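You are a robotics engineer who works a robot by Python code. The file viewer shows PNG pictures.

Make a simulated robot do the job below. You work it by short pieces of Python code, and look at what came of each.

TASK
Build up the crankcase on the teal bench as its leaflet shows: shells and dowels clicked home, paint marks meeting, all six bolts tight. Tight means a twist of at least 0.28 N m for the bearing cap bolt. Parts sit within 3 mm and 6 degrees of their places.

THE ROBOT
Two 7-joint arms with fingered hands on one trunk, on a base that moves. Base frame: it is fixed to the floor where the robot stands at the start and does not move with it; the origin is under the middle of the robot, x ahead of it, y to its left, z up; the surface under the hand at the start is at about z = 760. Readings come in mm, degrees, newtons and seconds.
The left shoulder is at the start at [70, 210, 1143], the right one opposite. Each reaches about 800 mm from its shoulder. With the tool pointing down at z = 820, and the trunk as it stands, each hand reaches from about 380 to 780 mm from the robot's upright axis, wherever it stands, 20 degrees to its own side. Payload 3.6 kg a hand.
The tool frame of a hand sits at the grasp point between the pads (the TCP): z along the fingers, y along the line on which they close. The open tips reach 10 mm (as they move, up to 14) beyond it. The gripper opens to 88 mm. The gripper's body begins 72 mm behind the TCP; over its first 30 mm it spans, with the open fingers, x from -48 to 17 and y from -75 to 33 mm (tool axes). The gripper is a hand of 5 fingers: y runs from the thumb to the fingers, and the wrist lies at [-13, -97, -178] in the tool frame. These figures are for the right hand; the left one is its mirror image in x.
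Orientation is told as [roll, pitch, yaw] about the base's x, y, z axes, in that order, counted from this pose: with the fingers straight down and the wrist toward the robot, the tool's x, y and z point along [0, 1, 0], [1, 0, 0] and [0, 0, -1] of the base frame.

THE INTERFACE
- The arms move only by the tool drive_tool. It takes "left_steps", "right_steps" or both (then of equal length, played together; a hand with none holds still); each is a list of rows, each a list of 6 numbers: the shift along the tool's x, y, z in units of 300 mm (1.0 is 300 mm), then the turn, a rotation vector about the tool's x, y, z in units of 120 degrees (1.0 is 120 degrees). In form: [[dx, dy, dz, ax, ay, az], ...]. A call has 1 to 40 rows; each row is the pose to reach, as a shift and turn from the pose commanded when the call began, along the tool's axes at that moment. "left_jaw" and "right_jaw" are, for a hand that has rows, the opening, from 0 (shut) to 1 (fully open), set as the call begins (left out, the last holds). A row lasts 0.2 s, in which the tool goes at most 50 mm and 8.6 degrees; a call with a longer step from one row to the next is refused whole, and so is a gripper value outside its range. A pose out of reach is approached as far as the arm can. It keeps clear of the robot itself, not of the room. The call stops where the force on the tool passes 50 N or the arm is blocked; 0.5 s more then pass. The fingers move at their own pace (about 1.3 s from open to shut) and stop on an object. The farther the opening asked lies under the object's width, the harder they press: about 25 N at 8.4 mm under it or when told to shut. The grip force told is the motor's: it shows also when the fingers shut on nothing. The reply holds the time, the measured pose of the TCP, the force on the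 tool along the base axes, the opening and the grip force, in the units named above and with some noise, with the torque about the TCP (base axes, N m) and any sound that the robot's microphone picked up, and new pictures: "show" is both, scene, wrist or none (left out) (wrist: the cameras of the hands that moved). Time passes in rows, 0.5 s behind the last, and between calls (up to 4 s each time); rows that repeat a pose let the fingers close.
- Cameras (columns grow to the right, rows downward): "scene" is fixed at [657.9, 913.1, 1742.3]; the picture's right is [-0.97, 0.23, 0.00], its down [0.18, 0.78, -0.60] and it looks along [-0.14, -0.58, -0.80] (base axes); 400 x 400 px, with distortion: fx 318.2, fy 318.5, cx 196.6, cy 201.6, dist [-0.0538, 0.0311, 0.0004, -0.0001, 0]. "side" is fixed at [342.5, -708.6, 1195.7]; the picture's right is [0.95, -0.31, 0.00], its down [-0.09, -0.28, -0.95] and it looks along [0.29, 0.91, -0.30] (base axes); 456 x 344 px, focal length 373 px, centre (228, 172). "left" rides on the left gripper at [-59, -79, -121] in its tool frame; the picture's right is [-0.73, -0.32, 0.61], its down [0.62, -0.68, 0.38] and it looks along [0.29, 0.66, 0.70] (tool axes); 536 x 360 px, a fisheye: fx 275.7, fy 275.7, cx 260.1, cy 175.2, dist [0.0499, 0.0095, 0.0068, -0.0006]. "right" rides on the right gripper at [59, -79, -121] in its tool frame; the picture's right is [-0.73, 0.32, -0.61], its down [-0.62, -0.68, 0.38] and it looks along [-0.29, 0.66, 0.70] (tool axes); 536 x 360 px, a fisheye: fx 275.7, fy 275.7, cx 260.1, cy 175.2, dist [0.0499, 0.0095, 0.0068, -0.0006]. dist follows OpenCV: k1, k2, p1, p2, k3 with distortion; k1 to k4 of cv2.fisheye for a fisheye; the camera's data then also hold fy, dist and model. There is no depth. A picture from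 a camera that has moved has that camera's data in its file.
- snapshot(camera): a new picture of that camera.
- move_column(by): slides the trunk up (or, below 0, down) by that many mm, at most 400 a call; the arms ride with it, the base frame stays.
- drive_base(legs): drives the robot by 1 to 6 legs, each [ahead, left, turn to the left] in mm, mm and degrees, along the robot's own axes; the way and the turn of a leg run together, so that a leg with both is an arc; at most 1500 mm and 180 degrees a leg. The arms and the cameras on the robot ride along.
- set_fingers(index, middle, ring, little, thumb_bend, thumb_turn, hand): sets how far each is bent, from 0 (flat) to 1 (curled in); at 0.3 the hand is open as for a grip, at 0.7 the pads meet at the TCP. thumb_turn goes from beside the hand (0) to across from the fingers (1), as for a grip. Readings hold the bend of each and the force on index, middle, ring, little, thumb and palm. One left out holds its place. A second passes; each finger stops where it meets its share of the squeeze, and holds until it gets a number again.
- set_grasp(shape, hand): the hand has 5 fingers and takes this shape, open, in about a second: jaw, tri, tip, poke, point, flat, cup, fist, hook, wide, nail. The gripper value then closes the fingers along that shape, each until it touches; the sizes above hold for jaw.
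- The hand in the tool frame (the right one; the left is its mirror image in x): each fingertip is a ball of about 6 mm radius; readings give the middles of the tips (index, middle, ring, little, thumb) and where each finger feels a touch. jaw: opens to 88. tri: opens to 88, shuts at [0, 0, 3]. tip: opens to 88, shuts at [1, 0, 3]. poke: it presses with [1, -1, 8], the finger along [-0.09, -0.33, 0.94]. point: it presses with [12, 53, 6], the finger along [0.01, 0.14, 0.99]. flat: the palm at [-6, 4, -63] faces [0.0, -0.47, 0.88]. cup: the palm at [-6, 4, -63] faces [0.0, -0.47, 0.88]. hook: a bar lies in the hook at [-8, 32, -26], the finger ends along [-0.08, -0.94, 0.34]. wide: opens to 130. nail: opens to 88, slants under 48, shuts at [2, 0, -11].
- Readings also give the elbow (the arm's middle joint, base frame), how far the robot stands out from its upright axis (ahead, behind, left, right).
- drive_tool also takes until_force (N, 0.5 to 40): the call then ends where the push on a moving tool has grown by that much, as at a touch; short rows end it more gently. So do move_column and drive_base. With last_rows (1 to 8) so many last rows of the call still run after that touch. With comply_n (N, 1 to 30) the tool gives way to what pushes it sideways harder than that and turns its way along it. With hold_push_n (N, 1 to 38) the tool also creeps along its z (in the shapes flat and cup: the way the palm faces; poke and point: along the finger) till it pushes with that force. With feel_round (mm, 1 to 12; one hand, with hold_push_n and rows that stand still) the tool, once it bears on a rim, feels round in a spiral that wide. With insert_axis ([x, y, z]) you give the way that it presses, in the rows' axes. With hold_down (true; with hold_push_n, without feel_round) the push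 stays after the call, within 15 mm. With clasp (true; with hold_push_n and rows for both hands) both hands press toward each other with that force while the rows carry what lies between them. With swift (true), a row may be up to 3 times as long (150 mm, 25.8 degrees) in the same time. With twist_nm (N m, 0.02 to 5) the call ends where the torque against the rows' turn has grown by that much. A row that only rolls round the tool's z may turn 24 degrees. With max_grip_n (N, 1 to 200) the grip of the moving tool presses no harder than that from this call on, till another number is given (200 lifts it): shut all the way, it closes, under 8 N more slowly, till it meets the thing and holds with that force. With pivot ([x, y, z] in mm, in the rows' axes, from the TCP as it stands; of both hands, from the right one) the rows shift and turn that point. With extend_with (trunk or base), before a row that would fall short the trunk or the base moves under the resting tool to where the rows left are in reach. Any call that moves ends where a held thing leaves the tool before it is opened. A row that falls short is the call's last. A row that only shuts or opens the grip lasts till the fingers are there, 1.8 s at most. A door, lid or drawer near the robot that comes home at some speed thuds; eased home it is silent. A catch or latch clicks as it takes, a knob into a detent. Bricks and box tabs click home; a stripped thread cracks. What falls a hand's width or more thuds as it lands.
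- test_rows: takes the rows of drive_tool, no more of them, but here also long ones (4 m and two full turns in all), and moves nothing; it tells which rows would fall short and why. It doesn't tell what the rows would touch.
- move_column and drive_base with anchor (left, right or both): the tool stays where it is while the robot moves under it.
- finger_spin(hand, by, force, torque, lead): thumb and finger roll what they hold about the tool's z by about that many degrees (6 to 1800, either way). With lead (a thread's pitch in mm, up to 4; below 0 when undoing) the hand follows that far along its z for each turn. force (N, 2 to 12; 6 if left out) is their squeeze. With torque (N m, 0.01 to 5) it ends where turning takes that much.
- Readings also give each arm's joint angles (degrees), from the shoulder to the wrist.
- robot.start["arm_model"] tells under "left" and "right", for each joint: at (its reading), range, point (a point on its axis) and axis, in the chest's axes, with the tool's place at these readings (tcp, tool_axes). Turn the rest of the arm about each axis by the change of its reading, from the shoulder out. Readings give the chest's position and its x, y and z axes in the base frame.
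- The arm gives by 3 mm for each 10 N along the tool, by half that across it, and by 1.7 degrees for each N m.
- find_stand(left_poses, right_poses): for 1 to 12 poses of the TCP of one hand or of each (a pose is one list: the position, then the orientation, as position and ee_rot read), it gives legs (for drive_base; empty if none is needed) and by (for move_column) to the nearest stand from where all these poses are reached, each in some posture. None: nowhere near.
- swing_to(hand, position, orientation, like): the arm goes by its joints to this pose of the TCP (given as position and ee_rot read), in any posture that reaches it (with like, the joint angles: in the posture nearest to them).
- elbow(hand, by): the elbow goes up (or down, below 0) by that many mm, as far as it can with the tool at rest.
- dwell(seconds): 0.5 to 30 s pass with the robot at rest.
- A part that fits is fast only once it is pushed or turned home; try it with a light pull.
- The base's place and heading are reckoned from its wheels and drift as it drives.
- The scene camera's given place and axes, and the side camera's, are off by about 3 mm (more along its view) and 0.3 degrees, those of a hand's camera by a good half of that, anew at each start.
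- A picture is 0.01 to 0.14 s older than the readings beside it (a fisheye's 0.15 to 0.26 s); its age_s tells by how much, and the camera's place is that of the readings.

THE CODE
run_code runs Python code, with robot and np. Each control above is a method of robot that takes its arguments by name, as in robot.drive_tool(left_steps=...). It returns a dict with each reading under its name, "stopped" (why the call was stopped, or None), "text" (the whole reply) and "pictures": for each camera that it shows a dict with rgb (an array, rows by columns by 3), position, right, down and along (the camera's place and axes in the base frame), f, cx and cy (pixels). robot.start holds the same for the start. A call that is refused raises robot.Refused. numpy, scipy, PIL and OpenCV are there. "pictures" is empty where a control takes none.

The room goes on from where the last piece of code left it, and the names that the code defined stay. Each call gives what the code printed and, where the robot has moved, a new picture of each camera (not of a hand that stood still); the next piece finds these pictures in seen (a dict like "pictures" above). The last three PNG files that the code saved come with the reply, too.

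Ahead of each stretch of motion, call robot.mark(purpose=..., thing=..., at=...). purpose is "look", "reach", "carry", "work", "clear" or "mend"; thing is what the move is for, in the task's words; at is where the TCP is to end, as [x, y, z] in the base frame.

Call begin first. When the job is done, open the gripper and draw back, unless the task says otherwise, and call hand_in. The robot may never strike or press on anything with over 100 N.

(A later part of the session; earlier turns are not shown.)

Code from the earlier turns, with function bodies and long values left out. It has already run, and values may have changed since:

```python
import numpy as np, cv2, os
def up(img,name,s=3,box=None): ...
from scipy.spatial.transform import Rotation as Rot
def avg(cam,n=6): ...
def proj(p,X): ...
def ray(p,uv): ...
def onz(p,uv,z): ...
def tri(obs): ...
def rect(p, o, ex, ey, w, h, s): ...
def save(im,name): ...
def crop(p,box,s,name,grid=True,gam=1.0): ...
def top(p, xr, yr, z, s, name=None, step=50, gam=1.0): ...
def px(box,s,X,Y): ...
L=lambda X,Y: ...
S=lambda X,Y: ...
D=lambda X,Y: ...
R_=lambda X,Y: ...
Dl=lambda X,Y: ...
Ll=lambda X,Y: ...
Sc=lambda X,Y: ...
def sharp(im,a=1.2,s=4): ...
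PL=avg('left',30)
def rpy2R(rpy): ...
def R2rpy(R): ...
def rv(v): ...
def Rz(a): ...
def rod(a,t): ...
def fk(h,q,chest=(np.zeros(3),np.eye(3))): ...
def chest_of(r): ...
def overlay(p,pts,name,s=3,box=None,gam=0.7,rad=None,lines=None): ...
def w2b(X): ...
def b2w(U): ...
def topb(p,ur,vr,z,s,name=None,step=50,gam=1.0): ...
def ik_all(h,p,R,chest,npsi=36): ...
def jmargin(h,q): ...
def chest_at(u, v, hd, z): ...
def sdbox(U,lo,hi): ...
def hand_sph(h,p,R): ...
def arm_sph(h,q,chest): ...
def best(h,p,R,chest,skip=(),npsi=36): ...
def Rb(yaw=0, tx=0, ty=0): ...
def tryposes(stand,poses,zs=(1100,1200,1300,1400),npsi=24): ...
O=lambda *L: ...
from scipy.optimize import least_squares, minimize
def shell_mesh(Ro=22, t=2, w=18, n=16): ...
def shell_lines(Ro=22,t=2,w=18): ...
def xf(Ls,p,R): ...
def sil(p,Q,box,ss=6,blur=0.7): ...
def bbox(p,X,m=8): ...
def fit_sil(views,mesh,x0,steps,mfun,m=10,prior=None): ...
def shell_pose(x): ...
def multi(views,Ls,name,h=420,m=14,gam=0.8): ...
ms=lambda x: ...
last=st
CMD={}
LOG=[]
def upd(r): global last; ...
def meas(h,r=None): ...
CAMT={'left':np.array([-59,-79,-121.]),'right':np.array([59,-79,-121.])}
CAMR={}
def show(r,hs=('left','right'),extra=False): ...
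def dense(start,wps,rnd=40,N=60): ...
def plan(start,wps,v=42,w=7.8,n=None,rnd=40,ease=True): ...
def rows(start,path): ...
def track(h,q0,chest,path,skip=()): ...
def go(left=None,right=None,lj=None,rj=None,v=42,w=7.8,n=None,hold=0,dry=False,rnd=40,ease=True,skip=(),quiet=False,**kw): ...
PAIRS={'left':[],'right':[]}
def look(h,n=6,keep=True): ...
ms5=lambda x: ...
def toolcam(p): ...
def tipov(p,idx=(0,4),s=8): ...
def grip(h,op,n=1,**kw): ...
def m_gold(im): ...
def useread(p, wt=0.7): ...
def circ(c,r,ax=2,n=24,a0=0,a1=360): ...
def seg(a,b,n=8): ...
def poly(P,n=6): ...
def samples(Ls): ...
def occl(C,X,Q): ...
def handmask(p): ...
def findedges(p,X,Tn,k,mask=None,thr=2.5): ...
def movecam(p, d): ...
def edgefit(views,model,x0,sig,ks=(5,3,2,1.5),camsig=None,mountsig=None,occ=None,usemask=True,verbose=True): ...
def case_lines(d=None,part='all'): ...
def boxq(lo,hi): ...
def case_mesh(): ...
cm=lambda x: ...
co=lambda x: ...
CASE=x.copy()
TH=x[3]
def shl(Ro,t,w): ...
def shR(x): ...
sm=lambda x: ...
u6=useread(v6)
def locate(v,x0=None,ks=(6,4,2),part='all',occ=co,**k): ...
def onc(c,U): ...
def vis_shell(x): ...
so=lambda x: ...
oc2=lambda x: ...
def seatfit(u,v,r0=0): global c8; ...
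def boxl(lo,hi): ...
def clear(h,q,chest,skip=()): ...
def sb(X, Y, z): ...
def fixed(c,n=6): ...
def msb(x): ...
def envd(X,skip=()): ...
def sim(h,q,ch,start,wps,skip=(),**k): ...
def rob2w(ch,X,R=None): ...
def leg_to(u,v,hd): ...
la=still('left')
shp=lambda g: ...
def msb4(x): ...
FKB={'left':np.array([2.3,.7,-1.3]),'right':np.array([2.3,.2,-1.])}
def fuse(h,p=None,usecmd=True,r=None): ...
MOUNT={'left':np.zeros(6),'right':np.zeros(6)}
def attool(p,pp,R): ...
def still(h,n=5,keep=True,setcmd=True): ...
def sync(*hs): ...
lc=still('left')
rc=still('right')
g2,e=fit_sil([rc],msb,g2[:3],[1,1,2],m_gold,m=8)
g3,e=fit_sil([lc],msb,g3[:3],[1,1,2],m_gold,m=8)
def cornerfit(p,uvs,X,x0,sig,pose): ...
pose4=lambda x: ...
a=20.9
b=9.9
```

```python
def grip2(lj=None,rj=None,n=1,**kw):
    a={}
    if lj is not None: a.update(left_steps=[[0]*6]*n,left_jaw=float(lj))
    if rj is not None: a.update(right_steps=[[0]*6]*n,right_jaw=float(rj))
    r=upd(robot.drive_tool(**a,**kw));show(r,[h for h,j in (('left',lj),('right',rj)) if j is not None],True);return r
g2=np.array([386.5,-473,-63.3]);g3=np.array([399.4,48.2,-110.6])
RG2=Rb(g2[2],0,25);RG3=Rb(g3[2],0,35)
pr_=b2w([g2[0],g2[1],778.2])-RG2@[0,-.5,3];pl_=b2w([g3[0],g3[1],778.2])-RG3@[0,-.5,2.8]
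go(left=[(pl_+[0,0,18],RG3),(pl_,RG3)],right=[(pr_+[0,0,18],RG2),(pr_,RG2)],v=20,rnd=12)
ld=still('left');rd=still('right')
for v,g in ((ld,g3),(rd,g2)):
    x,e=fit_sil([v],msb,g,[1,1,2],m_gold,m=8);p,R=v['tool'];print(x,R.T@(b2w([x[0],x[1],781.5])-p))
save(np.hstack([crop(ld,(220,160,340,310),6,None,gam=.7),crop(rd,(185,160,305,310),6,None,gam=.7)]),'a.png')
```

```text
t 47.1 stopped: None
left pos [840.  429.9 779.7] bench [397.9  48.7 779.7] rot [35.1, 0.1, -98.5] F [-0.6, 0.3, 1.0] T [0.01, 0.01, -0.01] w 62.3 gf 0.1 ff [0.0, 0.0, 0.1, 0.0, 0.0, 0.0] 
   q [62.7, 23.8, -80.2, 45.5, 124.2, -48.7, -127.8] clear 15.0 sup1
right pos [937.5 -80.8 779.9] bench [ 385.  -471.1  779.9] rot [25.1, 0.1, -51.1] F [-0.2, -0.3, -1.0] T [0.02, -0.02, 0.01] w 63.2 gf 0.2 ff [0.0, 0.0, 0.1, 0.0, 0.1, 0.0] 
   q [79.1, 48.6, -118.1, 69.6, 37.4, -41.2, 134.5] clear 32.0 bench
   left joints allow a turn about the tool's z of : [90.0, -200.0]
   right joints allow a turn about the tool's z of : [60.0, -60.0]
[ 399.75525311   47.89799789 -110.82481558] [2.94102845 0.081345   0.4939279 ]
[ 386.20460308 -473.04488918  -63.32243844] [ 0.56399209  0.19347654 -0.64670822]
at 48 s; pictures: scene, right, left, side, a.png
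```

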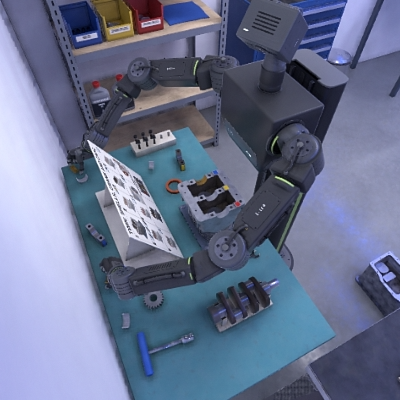

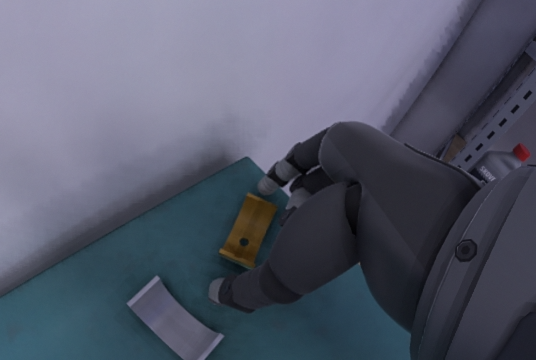

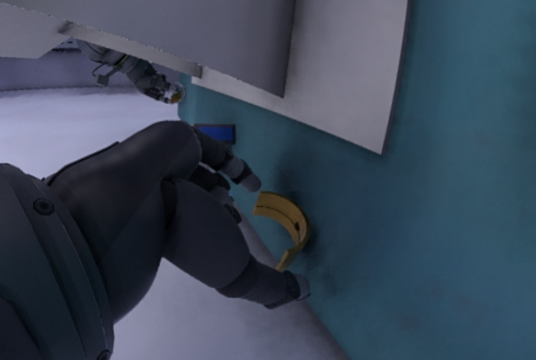

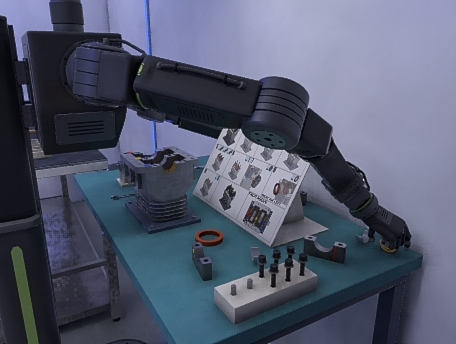

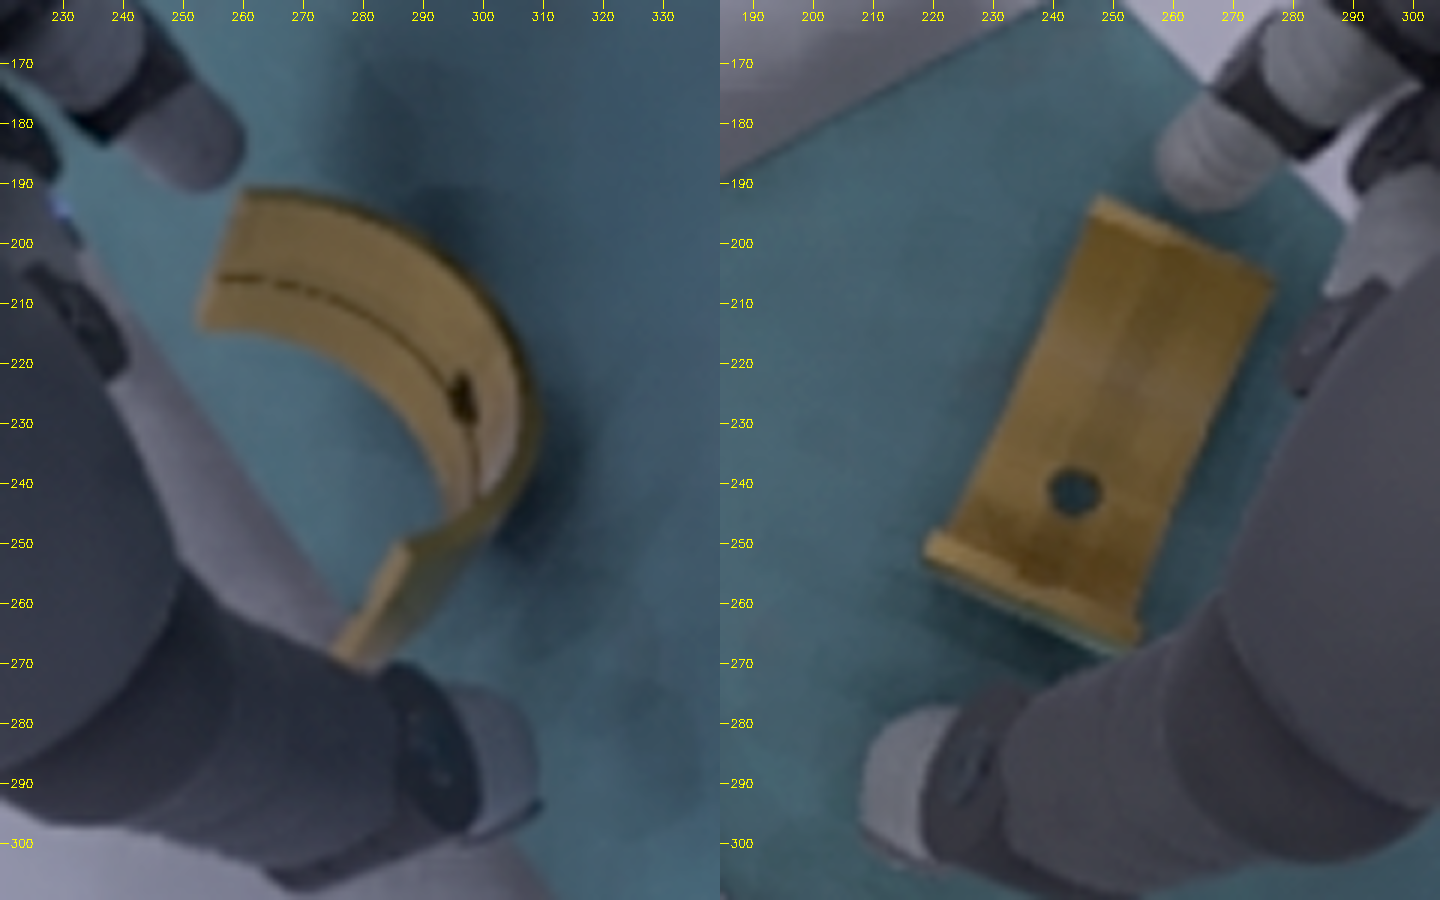

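```python
grip2(0.38,0.38,max_grip_n=8)
le=still('left');re_=still('right')
save(np.hstack([crop(le,(220,160,340,310),6,None,gam=.7),crop(re_,(185,160,305,310),6,None,gam=.7)]),'a.png')
```

```text
t 49.1 stopped: None
left pos [839.8 430.1 779.4] bench [397.8  48.9 779.4] rot [35.1, 0.1, -98.6] F [0.9, 0.2, -0.3] T [0.01, 0.03, 0.02] w 36.5 gf 8.2 ff [7.8, 0.0, 0.0, 0.0, 7.9, 0.1] 
   q [62.6, 23.9, -80.1, 45.6, 124.2, -48.6, -127.8] clear 15.0 sup1
   tips [[0.8, 22.1, 4.2], [7.5, -2.8, -44.8], [21.3, -4.9, -50.9], [30.1, -6.6, -55.5], [0.8, -28.2, 2.6]] bend [0.55, 0.98, 0.99, 1.0, 0.52, 1.0]
right pos [937.8 -81.  779.4] bench [ 385.2 -471.4  779.4] rot [25.1, 0.1, -51.0] F [-0.2, -0.3, -0.7] T [0.0, 0.04, 0.01] w 37.1 gf 8.3 ff [7.2, 0.0, 0.0, 0.1, 7.1, 0.0] 
   q [79.0, 48.5, -118.1, 69.4, 37.5, -41.1, 134.4] clear 31.0 bench
   tips [[-0.1, 23.8, 2.7], [-8.3, -2.8, -46.3], [-20.5, -5.9, -50.8], [-30.9, -6.6, -57.1], [0.1, -25.7, 2.3]] bend [0.53, 0.98, 0.99, 1.0, 0.52, 1.0]
   left_mean force : [0.07, 0.02, 0.16]
   left_touch : [[-0.7, 19.6, 3.2], None, None, None, [-0.5, -22.5, 1.7]]
   right_mean force : [-0.17, -0.03, -0.17]
   right_touch : [[0.1, 20.4, 2.3], None, None, None, [-0.2, -21.7, 1.1]]
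   left joints allow a turn about the tool's z of : [90.0, -200.0]
   right joints allow a turn about the tool's z of : [60.0, -60.0]
at 50 s; pictures: scene, right, left, side, a.png
```

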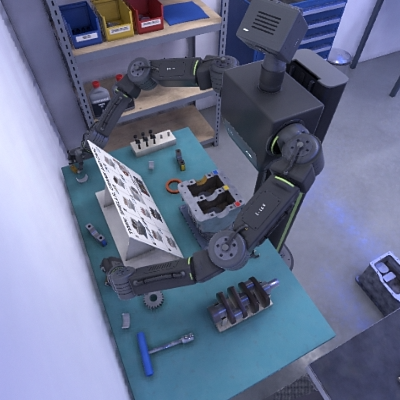

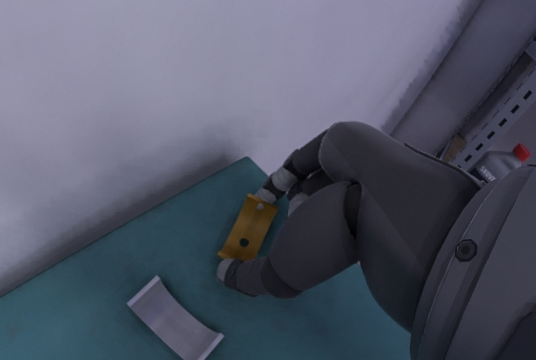

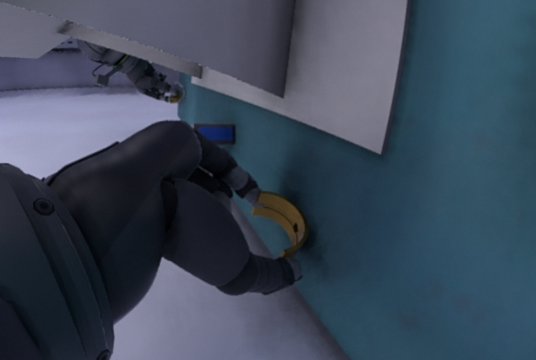

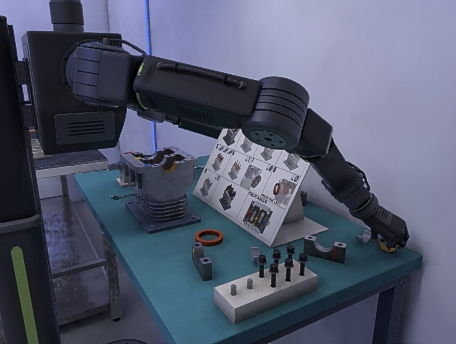

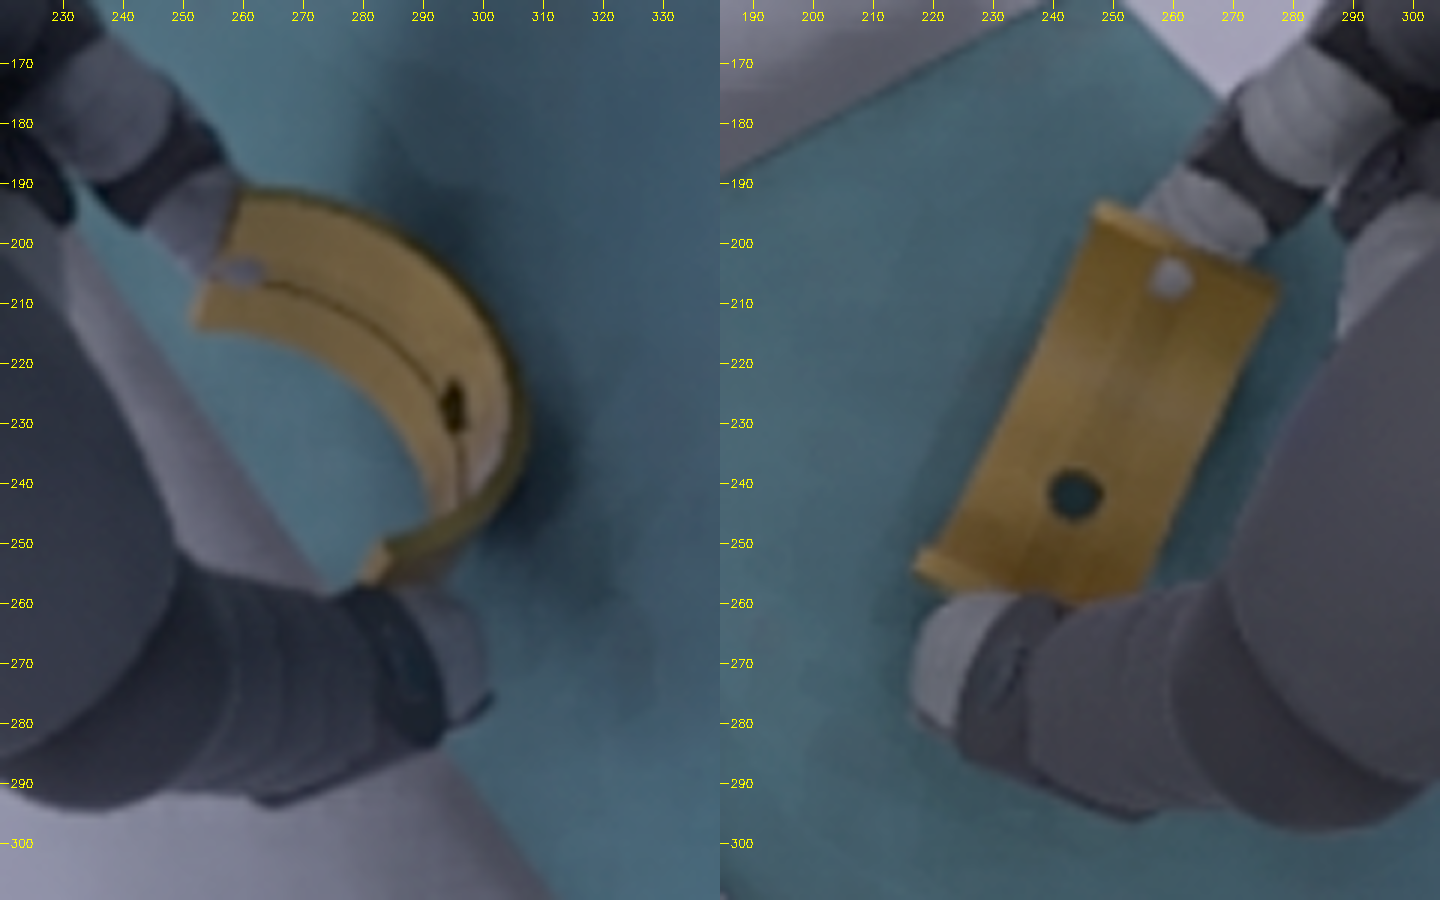

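```python
poses=[
('g2 place','right',[0,0,940],O((0,0,25)),('case',)),
('g2 hov','right',[0,0,975],O((0,0,25)),('case',)),
('g3 place','left',[0,75,940],O((0,0,35)),('case',)),
('g3 hov','left',[0,75,975],O((0,0,35)),('case',)),
('cr pickL','left',[50,325,870],O((0,0,0)),('crank',)),
('cr placeL90','left',[0,0,960],O((90,0,0)),('case',)),
('cr hovL90','left',[0,0,1020],O((90,0,0)),('case',)),
('cr pickL180','left',[50,325,870],O((180,0,0)),('crank',)),
('cr placeL-90','left',[0,0,960],O((-90,0,0)),('case',)),
('cr pickR','right',[50,325,870],O((0,0,0)),('crank',)),
('cr placeR90','right',[0,0,960],O((90,0,0)),('case',)),
('s1','right',[95,-355,778],O((-30,0,0),(60,0,0)),()),
]
print(' '*18,[p[0] for p in poses])
for u_ in (-480,-420,-360):
  for v_ in (-55,50,150,250):
    for hd in (0,):
        o=tryposes((u_,v_,hd),poses,zs=(1380,),npsi=24)
        print((u_,v_,hd),' '.join('  --   ' if bb is None else '%3d/%2d '%(min(bb[0][1],99),bb[0][3]) for nm,bb in o))
crop(la,(380,290,536,360),8,'a.png',gam=.6)
crop(PL,(190,270,330,360),8,'b.png',gam=.6)
crop(u6,(140,270,240,360),9,'c.png',gam=.6)
```

```text
['g2 place', 'g2 hov', 'g3 place', 'g3 hov', 'cr pickL', 'cr placeL90', 'cr hovL90', 'cr pickL180', 'cr placeL-90', 'cr pickR', 'cr placeR90', 's1']
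(-480, -55, 0)  99/29   99/29   55/ 7   54/ 7   99/32    --     99/ 2    --     99/26    --     99/32   19/18 
(-480, 50, 0)  99/22   99/21   39/ 4   99/ 3   99/29    --      --      --     99/26    --     99/25    --   
(-480, 150, 0)  99/33   99/32    --      --     78/21    --      --      --     99/20    --     99/36    --   
(-480, 250, 0)  99/27   99/23    --      --     86/26    --      --      --      --     86/19   99/24    --   
(-420, -55, 0)  99/25   99/22   58/ 9   58/ 7   99/29   99/ 1   99/ 4    --     99/27    --     99/30   17/21 
(-420, 50, 0)  99/33   99/28   52/ 1    --     99/27    --      --      --     99/26    --     99/22   19/19 
(-420, 150, 0)  99/31   99/26    --      --     87/21    --      --      --     99/25   53/ 1   99/33    --   
(-420, 250, 0)  99/23   99/31    --      --     83/22    --      --      --     99/ 7   99/19   99/25    --   
(-360, -55, 0)  88/21   59/18    9/11   11/ 7   99/28   99/ 2   99/ 6   99/ 6   99/28    --     99/28   17/19 
(-360, 50, 0)  99/25   90/18   21/ 0   21/ 1   99/28    --      --     99/ 9   99/25    --     99/35   19/15 
(-360, 150, 0)  68/20   99/17    --      --     77/21    --      --     99/11   99/24   45/ 8   99/30   19/30 
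(-360, 250, 0)  99/28   99/22    --      --     89/24    --      --     99/ 7   99/12   61/14   99/40    --
at 50 s; pictures: a.png, b.png, c.png
```

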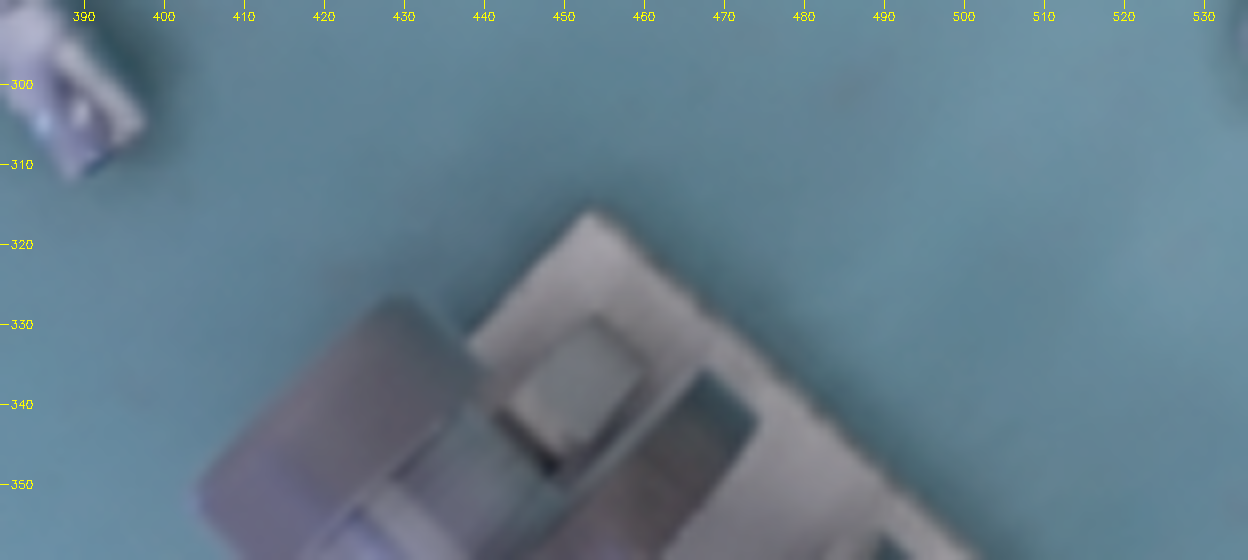

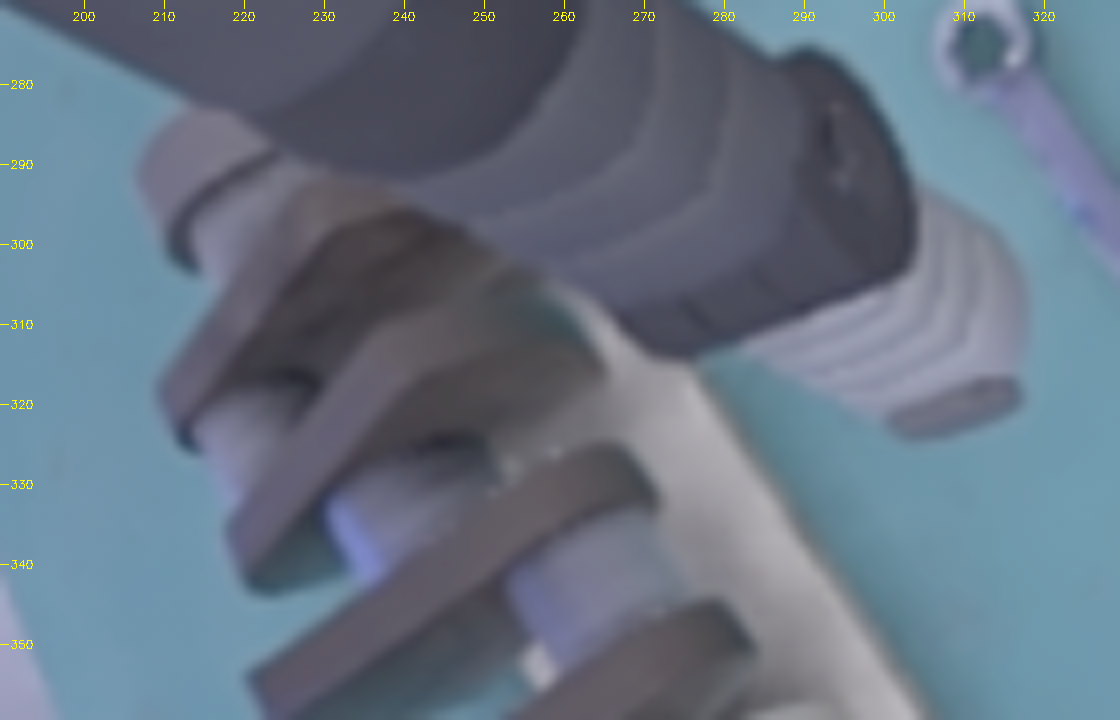

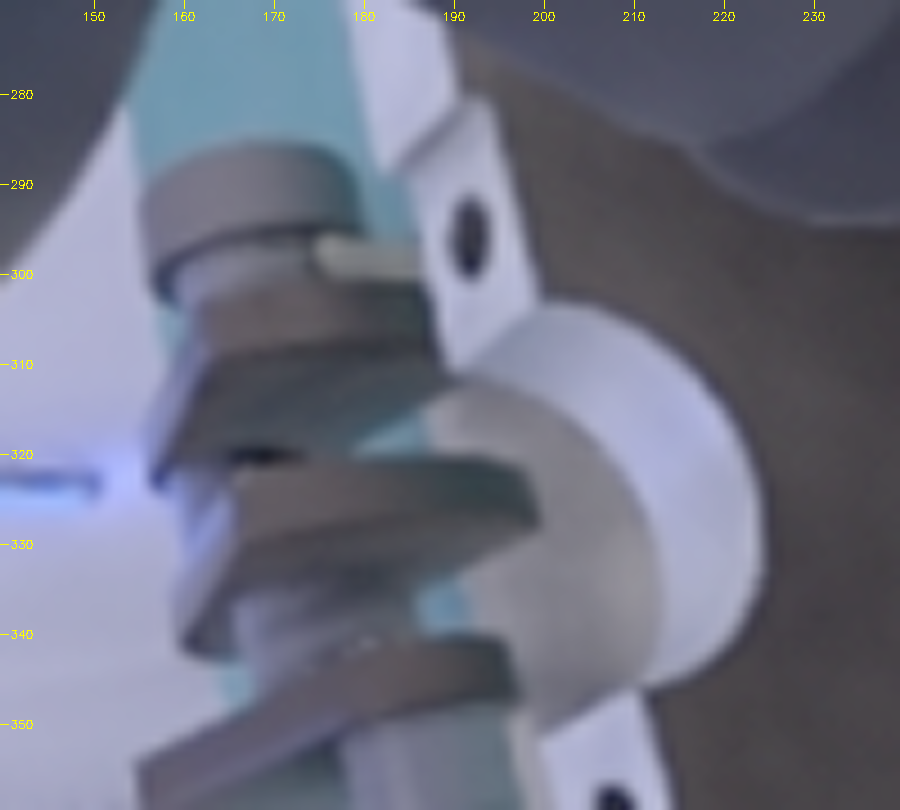

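```python
sync('left','right')
ch=chest_of(last)
WL=[(CMD['left'][0]+[0,0,25],RG3),(b2w([375,110,830]),RG3),(b2w([335,240,850]),Rb(-60,0,35))]
WR=[(CMD['right'][0]+[0,0,40],RG2),(b2w([300,-440,850]),Rb(-25,0,25))]
ql,sl=sim('left',last['left_joint angles'],ch,CMD['left'],WL)
qr,sr=sim('right',last['right_joint angles'],ch,CMD['right'],WR)
def carry(s,c0,c1):
    Rr=c1[1]@c0[1].T;return (c1[0]+Rr@(s[0]-c0[0]),Rr@s[1])
for W1 in [(-430,-160,0),(-430,-110,10),(-430,-220,0)]:
    print(W1)
    c1=chest_at(*W1,1385);s2l=carry(sl,ch,c1);s2r=carry(sr,ch,c1);print(w2b(s2l[0]).round(),w2b(s2r[0]).round(),clear('left',ql,c1),clear('right',qr,c1))
    q,s=sim('left',ql,c1,s2l,[(b2w([0,75,975]),Rb(0,0,35))],skip=('case',));sim('left',q,c1,s,[(b2w([0,75,940]),Rb(0,0,35))],skip=('case',))
    q,s=sim('right',qr,c1,s2r,[(b2w([0,-100,1000]),Rb(0,0,25)),(b2w([0,0,975]),Rb(0,0,25))],skip=('case',));sim('right',q,c1,s,[(b2w([0,0,940]),Rb(0,0,25)),(b2w([0,0,921]),Rb(0,0,25))],skip=('case',))
```

```text
left 10 {'worst': (19, 'sup1', 0), 'jm': 32, 'err': np.float64(0.5), 'q': array([ 72.,  64., -97.,  97.,  52., -23., -15.])}
    right 8 {'worst': (47, 'bench', 0), 'jm': 16, 'err': np.float64(0.0), 'q': array([  98.,   71., -131.,   96.,   47.,  -20.,   93.])}
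(-430, -160, 0)
[ 154.  139. 1071.] [ 122. -541. 1072.] (np.float64(146.42415364073747), 'leaf') (np.float64(241.785482044682), 'block')
    left 10 {'worst': (150, 'leaf', 0), 'jm': 0, 'err': np.float64(15.4), 'q': array([  90.,   23., -147.,  114.,   31.,  -81.,  108.])}
    left 3 {'worst': (158, 'self', 0), 'jm': 0, 'err': np.float64(12.1), 'q': array([  84.,   22., -147.,  107.,   28.,  -81.,  109.])}
    right 15 {'worst': (145, 'self', 14), 'jm': 18, 'err': np.float64(0.3), 'q': array([  65.,    2., -112.,   90.,   16.,  -60.,  127.])}
    right 3 {'worst': (125, 'self', 2), 'jm': 23, 'err': np.float64(0.3), 'q': array([  59.,   -0., -114.,   80.,   10.,  -54.,  129.])}
(-430, -110, 10)
[  94.  286. 1071.] [ 180. -389. 1072.] (np.float64(199.2614154083608), 'crank') (np.float64(141.90694838615073), 'leaf')
    left 8 {'worst': (87, 'self', 7), 'jm': 0, 'err': np.float64(0.3), 'q': array([  3.,   2., -35., 103., -39., -81.,  12.])}
    left 3 {'worst': (91, 'self', 0), 'jm': 0, 'err': np.float64(0.0), 'q': array([  7.,   7., -42.,  97., -36., -80.,  22.])}
    right 13 {'worst': (132, 'self', 9), 'jm': 16, 'err': np.float64(0.3), 'q': array([  65.,   22., -112.,  106.,   10.,  -65.,  133.])}
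    right 3 {'worst': (152, 'self', 0), 'jm': 18, 'err': np.float64(0.3), 'q': array([  59.,   19., -114.,   96.,    4.,  -60.,  136.])}
(-430, -220, 0)
[ 154.   79. 1071.] [ 122. -601. 1072.] (np.float64(145.0492013795043), 'leaf') (np.float64(259.14538118927305), 'block')
    left 10 {'worst': (149, 'leaf', 0), 'jm': 0, 'err': np.float64(16.5), 'q': array([  88.,   39., -144.,  115.,   20.,  -81.,   98.])}
    left 3 {'worst': (172, 'self', 0), 'jm': 0, 'err': np.float64(0.1), 'q': array([  81.,   38., -142.,  109.,   17.,  -80.,   99.])}
    right 17 {'worst': (124, 'self', 16), 'jm': 14, 'err': np.float64(0.3), 'q': array([  64.,   -9., -111.,   77.,   19.,  -59.,  125.])}
    right 3 {'worst': (102, 'self', 2), 'jm': 11, 'err': np.float64(0.3), 'q': array([  57.,  -12., -114.,   66.,   15.,  -52.,  127.])}
at 50 s; pictures: none, as the robot has not moved
```

```python
ch=chest_of(last)
for st_ in [(-251.5,-55,-.3),(-320,-55,0),(-400,-55,0)]:
    c1=chest_at(*st_,1400);print(st_)
    print('  L180',[(best('left',b2w([0,75,z]),Rb(180,0,35),c1,('case',)) or [0])[1:] for z in (940,975)])
    print('  R0',[(best('right',b2w([0,0,z]),Rb(0,0,25),c1,('case',)) or [0])[1:] for z in (940,975)])
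for W1 in [(-400,-150,15),(-380,-200,20),(-360,-200,10),(-400,-220,30),(-340,-150,20)]:
    print(W1)
    c1=chest_at(*W1,1400);s2l=carry(sl,ch,c1);s2r=carry(sr,ch,c1);print(w2b(s2l[0]).round(),w2b(s2r[0]).round(),clear('left',ql,c1),clear('right',qr,c1))
    q,s=sim('left',ql,c1,s2l,[(b2w([0,75,968]),Rb(0,0,35))],skip=('case',));sim('left',q,c1,s,[(b2w([0,75,940]),Rb(0,0,35))],skip=('case',))
    q,s=sim('right',qr,c1,s2r,[(b2w([0,-100,1000]),Rb(0,0,25)),(b2w([0,0,975]),Rb(0,0,25))],skip=('case',))
```

```text
(-251.5, -55, -0.3)
  L180 [(123, 'crank', 23, array([  54.,   51., -106.,  104.,  -69.,   58.,   22.])), (153, 'crank', 22, array([  59.,   54., -107.,  110.,  -68.,   59.,   25.]))]
  R0 [(80, 'self', 22, array([ -9.,  21., -63., 116., -27., -59.,  80.])), (45, 'self', 21, array([-22.,  13., -50., 123., -25., -58.,  61.]))]
(-320, -55, 0)
  L180 [(123, 'crank', 22, array([  67.,   42., -117.,   90.,  -52.,   59.,   11.])), (154, 'crank', 21, array([  73.,   45., -119.,   96.,  -51.,   60.,   14.]))]
  R0 [(91, 'self', 20, array([  7.,  22., -68., 111., -16., -61.,  85.])), (63, 'self', 20, array([-12.,  10., -46., 118., -15., -61.,  56.]))]
(-400, -55, 0)
  L180 [(124, 'crank', 14, array([  73.,   30., -125.,   68.,  -35.,   67.,   -2.])), (154, 'crank', 14, array([  78.,   32., -127.,   75.,  -35.,   67.,    2.]))]
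  R0 [(144, 'self', 24, array([  63.,   17., -121.,  101.,    2.,  -57.,  136.])), (134, 'self', 20, array([  68.,   19., -120.,  108.,    6.,  -61.,  136.]))]
(-400, -150, 15)
[  87.  290. 1086.] [ 232. -375. 1087.] (np.float64(214.25798596220412), 'crank') (np.float64(112.88992386078124), 'leaf')
    left 8 {'worst': (104, 'self', 7), 'jm': 0, 'err': np.float64(0.3), 'q': array([  7.,  13., -45., 104., -31., -81.,  20.])}
    left 2 {'worst': (113, 'self', 0), 'jm': 1, 'err': np.float64(0.0), 'q': array([ 11.,  17., -52.,  99., -29., -80.,  29.])}
    right 13 {'worst': (105, 'leaf', 1), 'jm': 9, 'err': np.float64(0.3), 'q': array([  61.,   19., -112.,  105.,    7.,  -72.,  138.])}
(-380, -200, 20)
[  67.  281. 1086.] [ 269. -369. 1087.] (np.float64(214.2614154083608), 'crank') (np.float64(99.56272316628603), 'leaf')
    left 8 {'worst': (119, 'self', 7), 'jm': 0, 'err': np.float64(0.4), 'q': array([ 15.,  24., -55., 106., -21., -81.,  27.])}
    left 2 {'worst': (128, 'self', 0), 'jm': 1, 'err': np.float64(0.0), 'q': array([ 20.,  26., -64., 101., -20., -79.,  36.])}
    right 14 {'worst': (84, 'leaf', 1), 'jm': 2, 'err': np.float64(0.3), 'q': array([  60.,   14., -111.,  102.,    8.,  -77.,  141.])}
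(-360, -200, 10)
[ 164.  196. 1086.] [ 250. -479. 1087.] (np.float64(162.19501407886423), 'leaf') (np.float64(171.387863340658), 'wall')
    left 8 {'worst': (107, 'self', 7), 'jm': 0, 'err': np.float64(1.9), 'q': array([ -2.,  28., -40., 116., -27., -81.,  26.])}
    left 2 {'worst': (118, 'self', 0), 'jm': 1, 'err': np.float64(0.0), 'q': array([  3.,  32., -48., 111., -26., -80.,  34.])}
    right 15 {'worst': (91, 'self', 10), 'jm': 4, 'err': np.float64(0.3), 'q': array([  58.,    4., -111.,   97.,    9.,  -75.,  135.])}
(-400, -220, 30)
[ -43.  331. 1086.] [ 268. -274. 1087.] (np.float64(213.71476913930087), 'crank') (np.float64(65.5714833376085), 'leaf')
    left 9 {'worst': (148, 'self', 8), 'jm': 3, 'err': np.float64(0.3), 'q': array([ 42.,  21., -85.,  95.,  -5., -78.,  42.])}
    left 2 {'worst': (141, 'self', 1), 'jm': 5, 'err': np.float64(0.2), 'q': array([ 41.,  20., -86.,  90.,  -7., -75.,  44.])}
    right 12 {'worst': (68, 'leaf', 0), 'jm': 2, 'err': np.float64(0.3), 'q': array([  61.,   22., -110.,  104.,   10.,  -78.,  145.])}
(-340, -150, 20)
[ 107.  331. 1086.] [ 309. -319. 1087.] (np.float64(213.71476913930087), 'crank') (np.float64(81.32199875311194), 'leaf')
    left 9 {'worst': (86, 'self', 8), 'jm': 0, 'err': np.float64(0.4), 'q': array([  0.,  15., -49., 111., -35., -81.,  19.])}
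    left 2 {'worst': (97, 'self', 0), 'jm': 0, 'err': np.float64(0.0), 'q': array([  5.,  18., -55., 106., -33., -80.,  28.])}
    right 14 {'worst': (56, 'self', 9), 'jm': 0, 'err': np.float64(1.5), 'q': array([ 26.,  24., -81., 114., -13., -81., 113.])}
at 50 s; pictures: none, as the robot has not moved
```

```python
WL=[(CMD['left'][0]+[0,0,25],RG3),(b2w([380,110,830]),RG3),(b2w([300,250,840]),Rb(-130,0,35))]
WR=[(CMD['right'][0]+[0,0,40],RG2),(b2w([230,-430,850]),Rb(-25,0,25))]
ql,sl=sim('left',last['left_joint angles'],ch,CMD['left'],WL)
qr,sr=sim('right',last['right_joint angles'],ch,CMD['right'],WR)
c1=(ch[0]+[0,0,235],ch[1]);s2l=carry(sl,ch,c1);s2r=carry(sr,ch,c1)
RPL=Rb(-180,0,35);RPR=Rb(0,0,25)
q,s=sim('left',ql,c1,s2l,[(b2w([100,160,1020]),Rb(-165,0,35)),(b2w([0,75,968]),RPL)],skip=('case',));sim('left',q,c1,s,[(b2w([0,75,920]),RPL)],skip=('case',))
q,s=sim('right',qr,c1,s2r,[(b2w([30,-120,1010]),RPR),(b2w([0,0,968]),RPR)],skip=('case',));sim('right',q,c1,s,[(b2w([0,0,920]),RPR)],skip=('case',))
go(left=WL,right=WR,dry=True)
```

```text
left 8 {'worst': (18, 'sup1', 0), 'jm': 3, 'err': np.float64(0.3), 'q': array([  64.,   52.,  -78.,   56.,  132.,  -78., -151.])}
    right 8 {'worst': (48, 'bench', 0), 'jm': 19, 'err': np.float64(0.0), 'q': array([  96.,   84., -128.,  112.,   35.,  -27.,   97.])}
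    left 11 {'worst': (117, 'wall', 0), 'jm': 3, 'err': np.float64(0.2), 'q': array([  45.,   55.,  -90.,  109.,  105.,  -67., -152.])}
    left 3 {'worst': (108, 'crank', 2), 'jm': 14, 'err': np.float64(0.2), 'q': array([  41.,   50.,  -91.,  100.,  104.,  -65., -158.])}
    right 14 {'worst': (24, 'self', 9), 'jm': 0, 'err': np.float64(0.4), 'q': array([  36.,   24., -108.,  122.,  -16.,  -81.,  120.])}
    right 3 {'worst': (65, 'self', 0), 'jm': 1, 'err': np.float64(0.2), 'q': array([  41.,   19., -118.,  112.,  -17.,  -77.,  132.])}
left 8 {'worst': (18, 'sup1', 0), 'jm': 3, 'err': np.float64(0.3), 'q': array([  64.,   52.,  -78.,   56.,  132.,  -78., -151.])}
right 8 {'worst': (48, 'bench', 0), 'jm': 19, 'err': np.float64(0.0), 'q': array([  96.,   84., -128.,  112.,   35.,  -27.,   97.])}
every row is in reach
left fingertips at the last pose, as now bent (base frame): [[692.0, 585.0, 837.0], [683.0, 617.0, 884.0], [691.0, 616.0, 896.0], [696.0, 614.0, 904.0], [715.0, 628.0, 837.0]]
right fingertips at the last pose, as now bent (base frame): [[801.0, -78.0, 848.0], [769.0, -100.0, 892.0], [763.0, -113.0, 891.0], [761.0, -124.0, 890.0], [752.0, -66.0, 848.0]]
at 50 s; pictures: scene, side
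```

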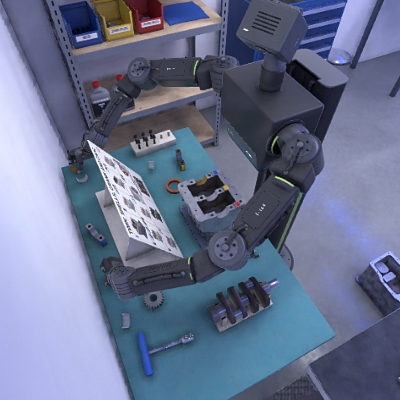

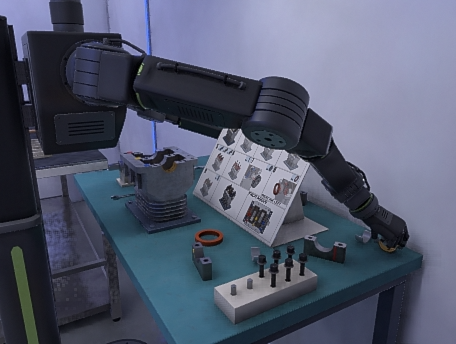

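```python
robot.mark(purpose='carry',thing='gold bearing shells',at=list(b2w([0,75,940])))
WL[-1]=(b2w([290,250,840]),Rb(-120,0,35))
go(left=WL,right=WR,v=36)
r=upd(robot.move_column(by=235));show(r)
lf=still('left');rf=still('right')
WL=[(b2w([100,160,1020]),Rb(-165,0,35)),(b2w([0,75,968]),RPL)];WR=[(b2w([40,-120,1005]),RPR),(b2w([0,0,968]),RPR)]
go(left=WL,right=WR,dry=True,skip=('case',))
```

```text
t 52.8 stopped: None
left pos [690.3 603.7 840.2] bench [288.5 250.3 840.2] rot [34.9, 0.3, -107.6] F [-0.1, 1.2, -0.4] T [0.0, 0.02, -0.01] w 35.6 gf 6.7 ff [6.3, 0.1, 0.1, 0.0, 6.3, 0.1] 
   q [61.3, 60.0, -77.9, 71.2, 132.6, -64.9, -140.5] clear 32.0 crank
right pos [778.6 -73.2 851.6] bench [ 231.3 -430.   851.6] rot [24.7, -0.1, -12.9] F [0.5, -0.3, -0.2] T [0.02, -0.02, -0.03] w 36.7 gf 7.6 ff [7.4, 0.0, 0.1, 0.0, 7.2, 0.1] 
   q [94.3, 84.5, -124.5, 111.9, 36.7, -27.5, 94.9] clear 64.0 block
   left_touch : [[-1.2, 18.8, 2.8], None, None, None, [0.4, -24.0, 2.5]]
   right_touch : [[0.8, 20.6, 2.5], None, None, None, [-0.7, -22.4, 1.0]]
   left joints allow a turn about the tool's z of : [80.0, -130.0]
   right joints allow a turn about the tool's z of : [140.0, -20.0]
t 56.2 stopped: None
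left pos [ 692.   602.8 1074.3] bench [ 290.   249.  1074.3] rot [34.9, 0.3, -107.6] F [-0.1, -0.8, -0.2] T [0.01, 0.01, 0.02] w 35.6 gf 6.6 ff [6.4, 0.0, 0.0, 0.0, 6.4, 0.0] 
   q [62.0, 59.9, -79.0, 71.1, 133.2, -64.6, -140.8] clear 143.0 wall
right pos [ 778.5  -75.  1084.9] bench [ 230.8 -431.7 1084.9] rot [24.7, -0.1, -12.9] F [0.0, -0.1, 0.4] T [0.01, 0.0, -0.02] w 36.7 gf 7.5 ff [7.4, 0.0, 0.0, 0.0, 7.2, 0.0] 
   q [94.7, 84.5, -125.0, 111.9, 36.8, -27.4, 94.8] clear 159.0 leaf
   left_touch : [[-0.1, 18.7, 2.9], None, None, None, [-0.3, -22.9, 1.3]]
   right_touch : [[1.1, 20.7, 3.2], None, None, None, [1.1, -22.2, 0.7]]
left 14 {'worst': (139, 'leaf', 1), 'jm': 9, 'err': np.float64(0.3), 'q': array([  49.,   55.,  -94.,  109.,  107.,  -65., -153.])}
right 14 {'worst': (29, 'self', 9), 'jm': 0, 'err': np.float64(0.4), 'q': array([  35.,   24., -107.,  123.,  -16.,  -81.,  119.])}
every row is in reach
left fingertips at the last pose, as now bent (base frame): [[425.0, 364.0, 967.0], [443.0, 392.0, 1014.0], [447.0, 385.0, 1027.0], [449.0, 380.0, 1036.0], [474.0, 375.0, 967.0]]
right fingertips at the last pose, as now bent (base frame): [[482.0, 305.0, 966.0], [463.0, 270.0, 1010.0], [464.0, 255.0, 1010.0], [467.0, 245.0, 1011.0], [433.0, 294.0, 968.0]]
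at 57 s; pictures: scene, right, left, side
```

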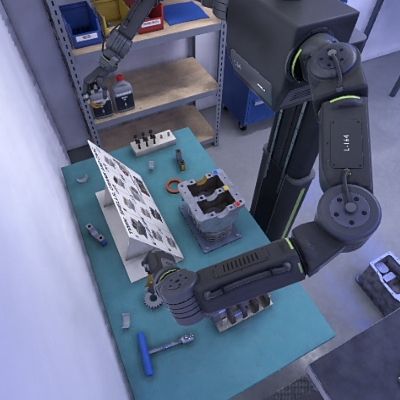

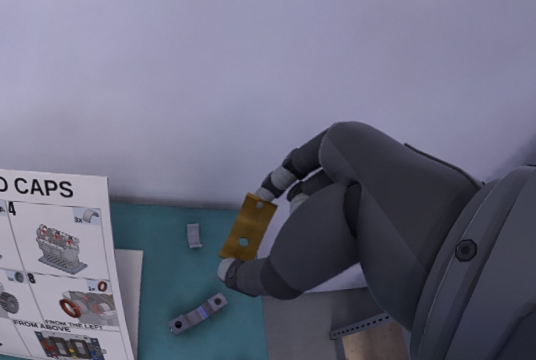

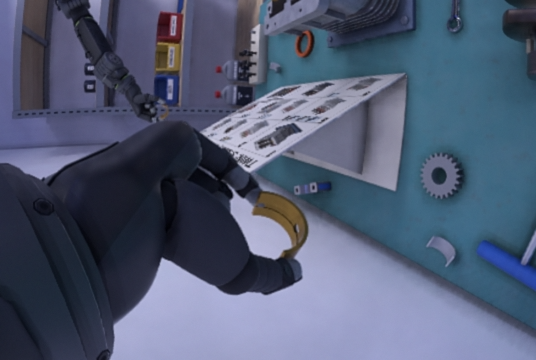

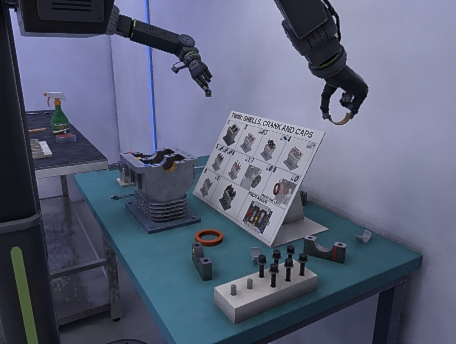

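```python
go(left=WL,right=WR,lj=.3,rj=.3,skip=('case',))
lg_=still('left');rg_=still('right');show(last,extra=True)
save(np.hstack([overlay(lg_,None,None,3,(170,0,440,360),lines=cm(CASE)),overlay(rg_,None,None,3,(60,0,330,360),lines=cm(CASE))]),'a.png')
```

```text
t 60.7 stopped: None
left pos [446.  371.7 969.7] bench [6.000e-01 7.530e+01 9.697e+02] rot [35.1, -0.2, -167.4] F [-0.5, -0.2, -0.1] T [0.02, 0.01, 0.01] w 36.2 gf 8.5 ff [7.6, 0.0, 0.0, 0.1, 7.6, 0.1] 
   q [47.9, 55.0, -93.2, 109.8, 106.4, -65.0, -151.8] clear 55.0 case
right pos [459.1 298.1 968.9] bench [-2.200e+00  6.000e-01  9.689e+02] rot [25.1, 0.2, 12.5] F [0.4, 0.2, 0.2] T [0.01, 0.02, 0.04] w 37.1 gf 7.8 ff [7.7, 0.0, 0.1, 0.1, 7.4, 0.0] 
   q [31.3, 25.6, -103.9, 123.2, -17.9, -80.0, 115.8] clear 45.0 case
   left_touch : [[0.5, 19.6, 2.3], None, None, None, [-0.2, -23.0, 1.5]]
   right_touch : [[1.2, 21.9, 3.5], None, None, None, [-0.1, -21.2, 0.8]]
   left joints allow a turn about the tool's z of : [130.0, -200.0]
   right joints allow a turn about the tool's z of : [30.0, -330.0]
t 61.2 stopped: None
left pos [445.9 371.7 969.7] bench [5.000e-01 7.530e+01 9.697e+02] rot [35.1, -0.2, -167.4] F [1.0, 0.0, 0.3] T [-0.03, 0.0, 0.01] w 36.2 gf 8.4 ff [7.8, 0.0, 0.0, 0.1, 7.7, 0.0] 
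   q [47.9, 55.0, -93.2, 109.9, 106.4, -65.0, -151.8] clear 55.0 case
   tips [[0.8, 22.1, 4.2], [8.1, -2.5, -49.6], [21.3, -4.1, -54.9], [30.9, -4.7, -59.3], [0.4, -27.3, 3.3]] bend [0.55, 1.0, 1.0, 1.0, 0.53, 1.0]
right pos [459.  297.9 968.9] bench [-2.400e+00  4.000e-01  9.689e+02] rot [25.1, 0.2, 12.5] F [-0.4, 0.4, -0.5] T [-0.01, -0.01, 0.0] w 37.1 gf 8.4 ff [7.6, 0.1, 0.1, 0.0, 7.5, 0.0] 
   q [31.2, 25.6, -103.9, 123.2, -17.9, -80.0, 115.8] clear 44.0 case
   tips [[0.2, 24.1, 2.8], [-8.4, -2.0, -48.7], [-22.4, -4.5, -55.1], [-30.7, -4.5, -60.4], [0.2, -25.0, 2.3]] bend [0.54, 1.0, 1.0, 1.0, 0.53, 1.0]
   left_mean force : [0.02, -0.27, -0.14]
   left_touch : [[-0.9, 18.6, 2.5], None, None, None, [0.5, -22.9, 2.0]]
   right_mean force : [-0.33, -0.27, -0.32]
   right_touch : [[0.8, 20.8, 3.2], None, None, None, [-0.1, -22.2, 0.8]]
   _dw : True
at 61 s; pictures: scene, right, left, side, a.png
```

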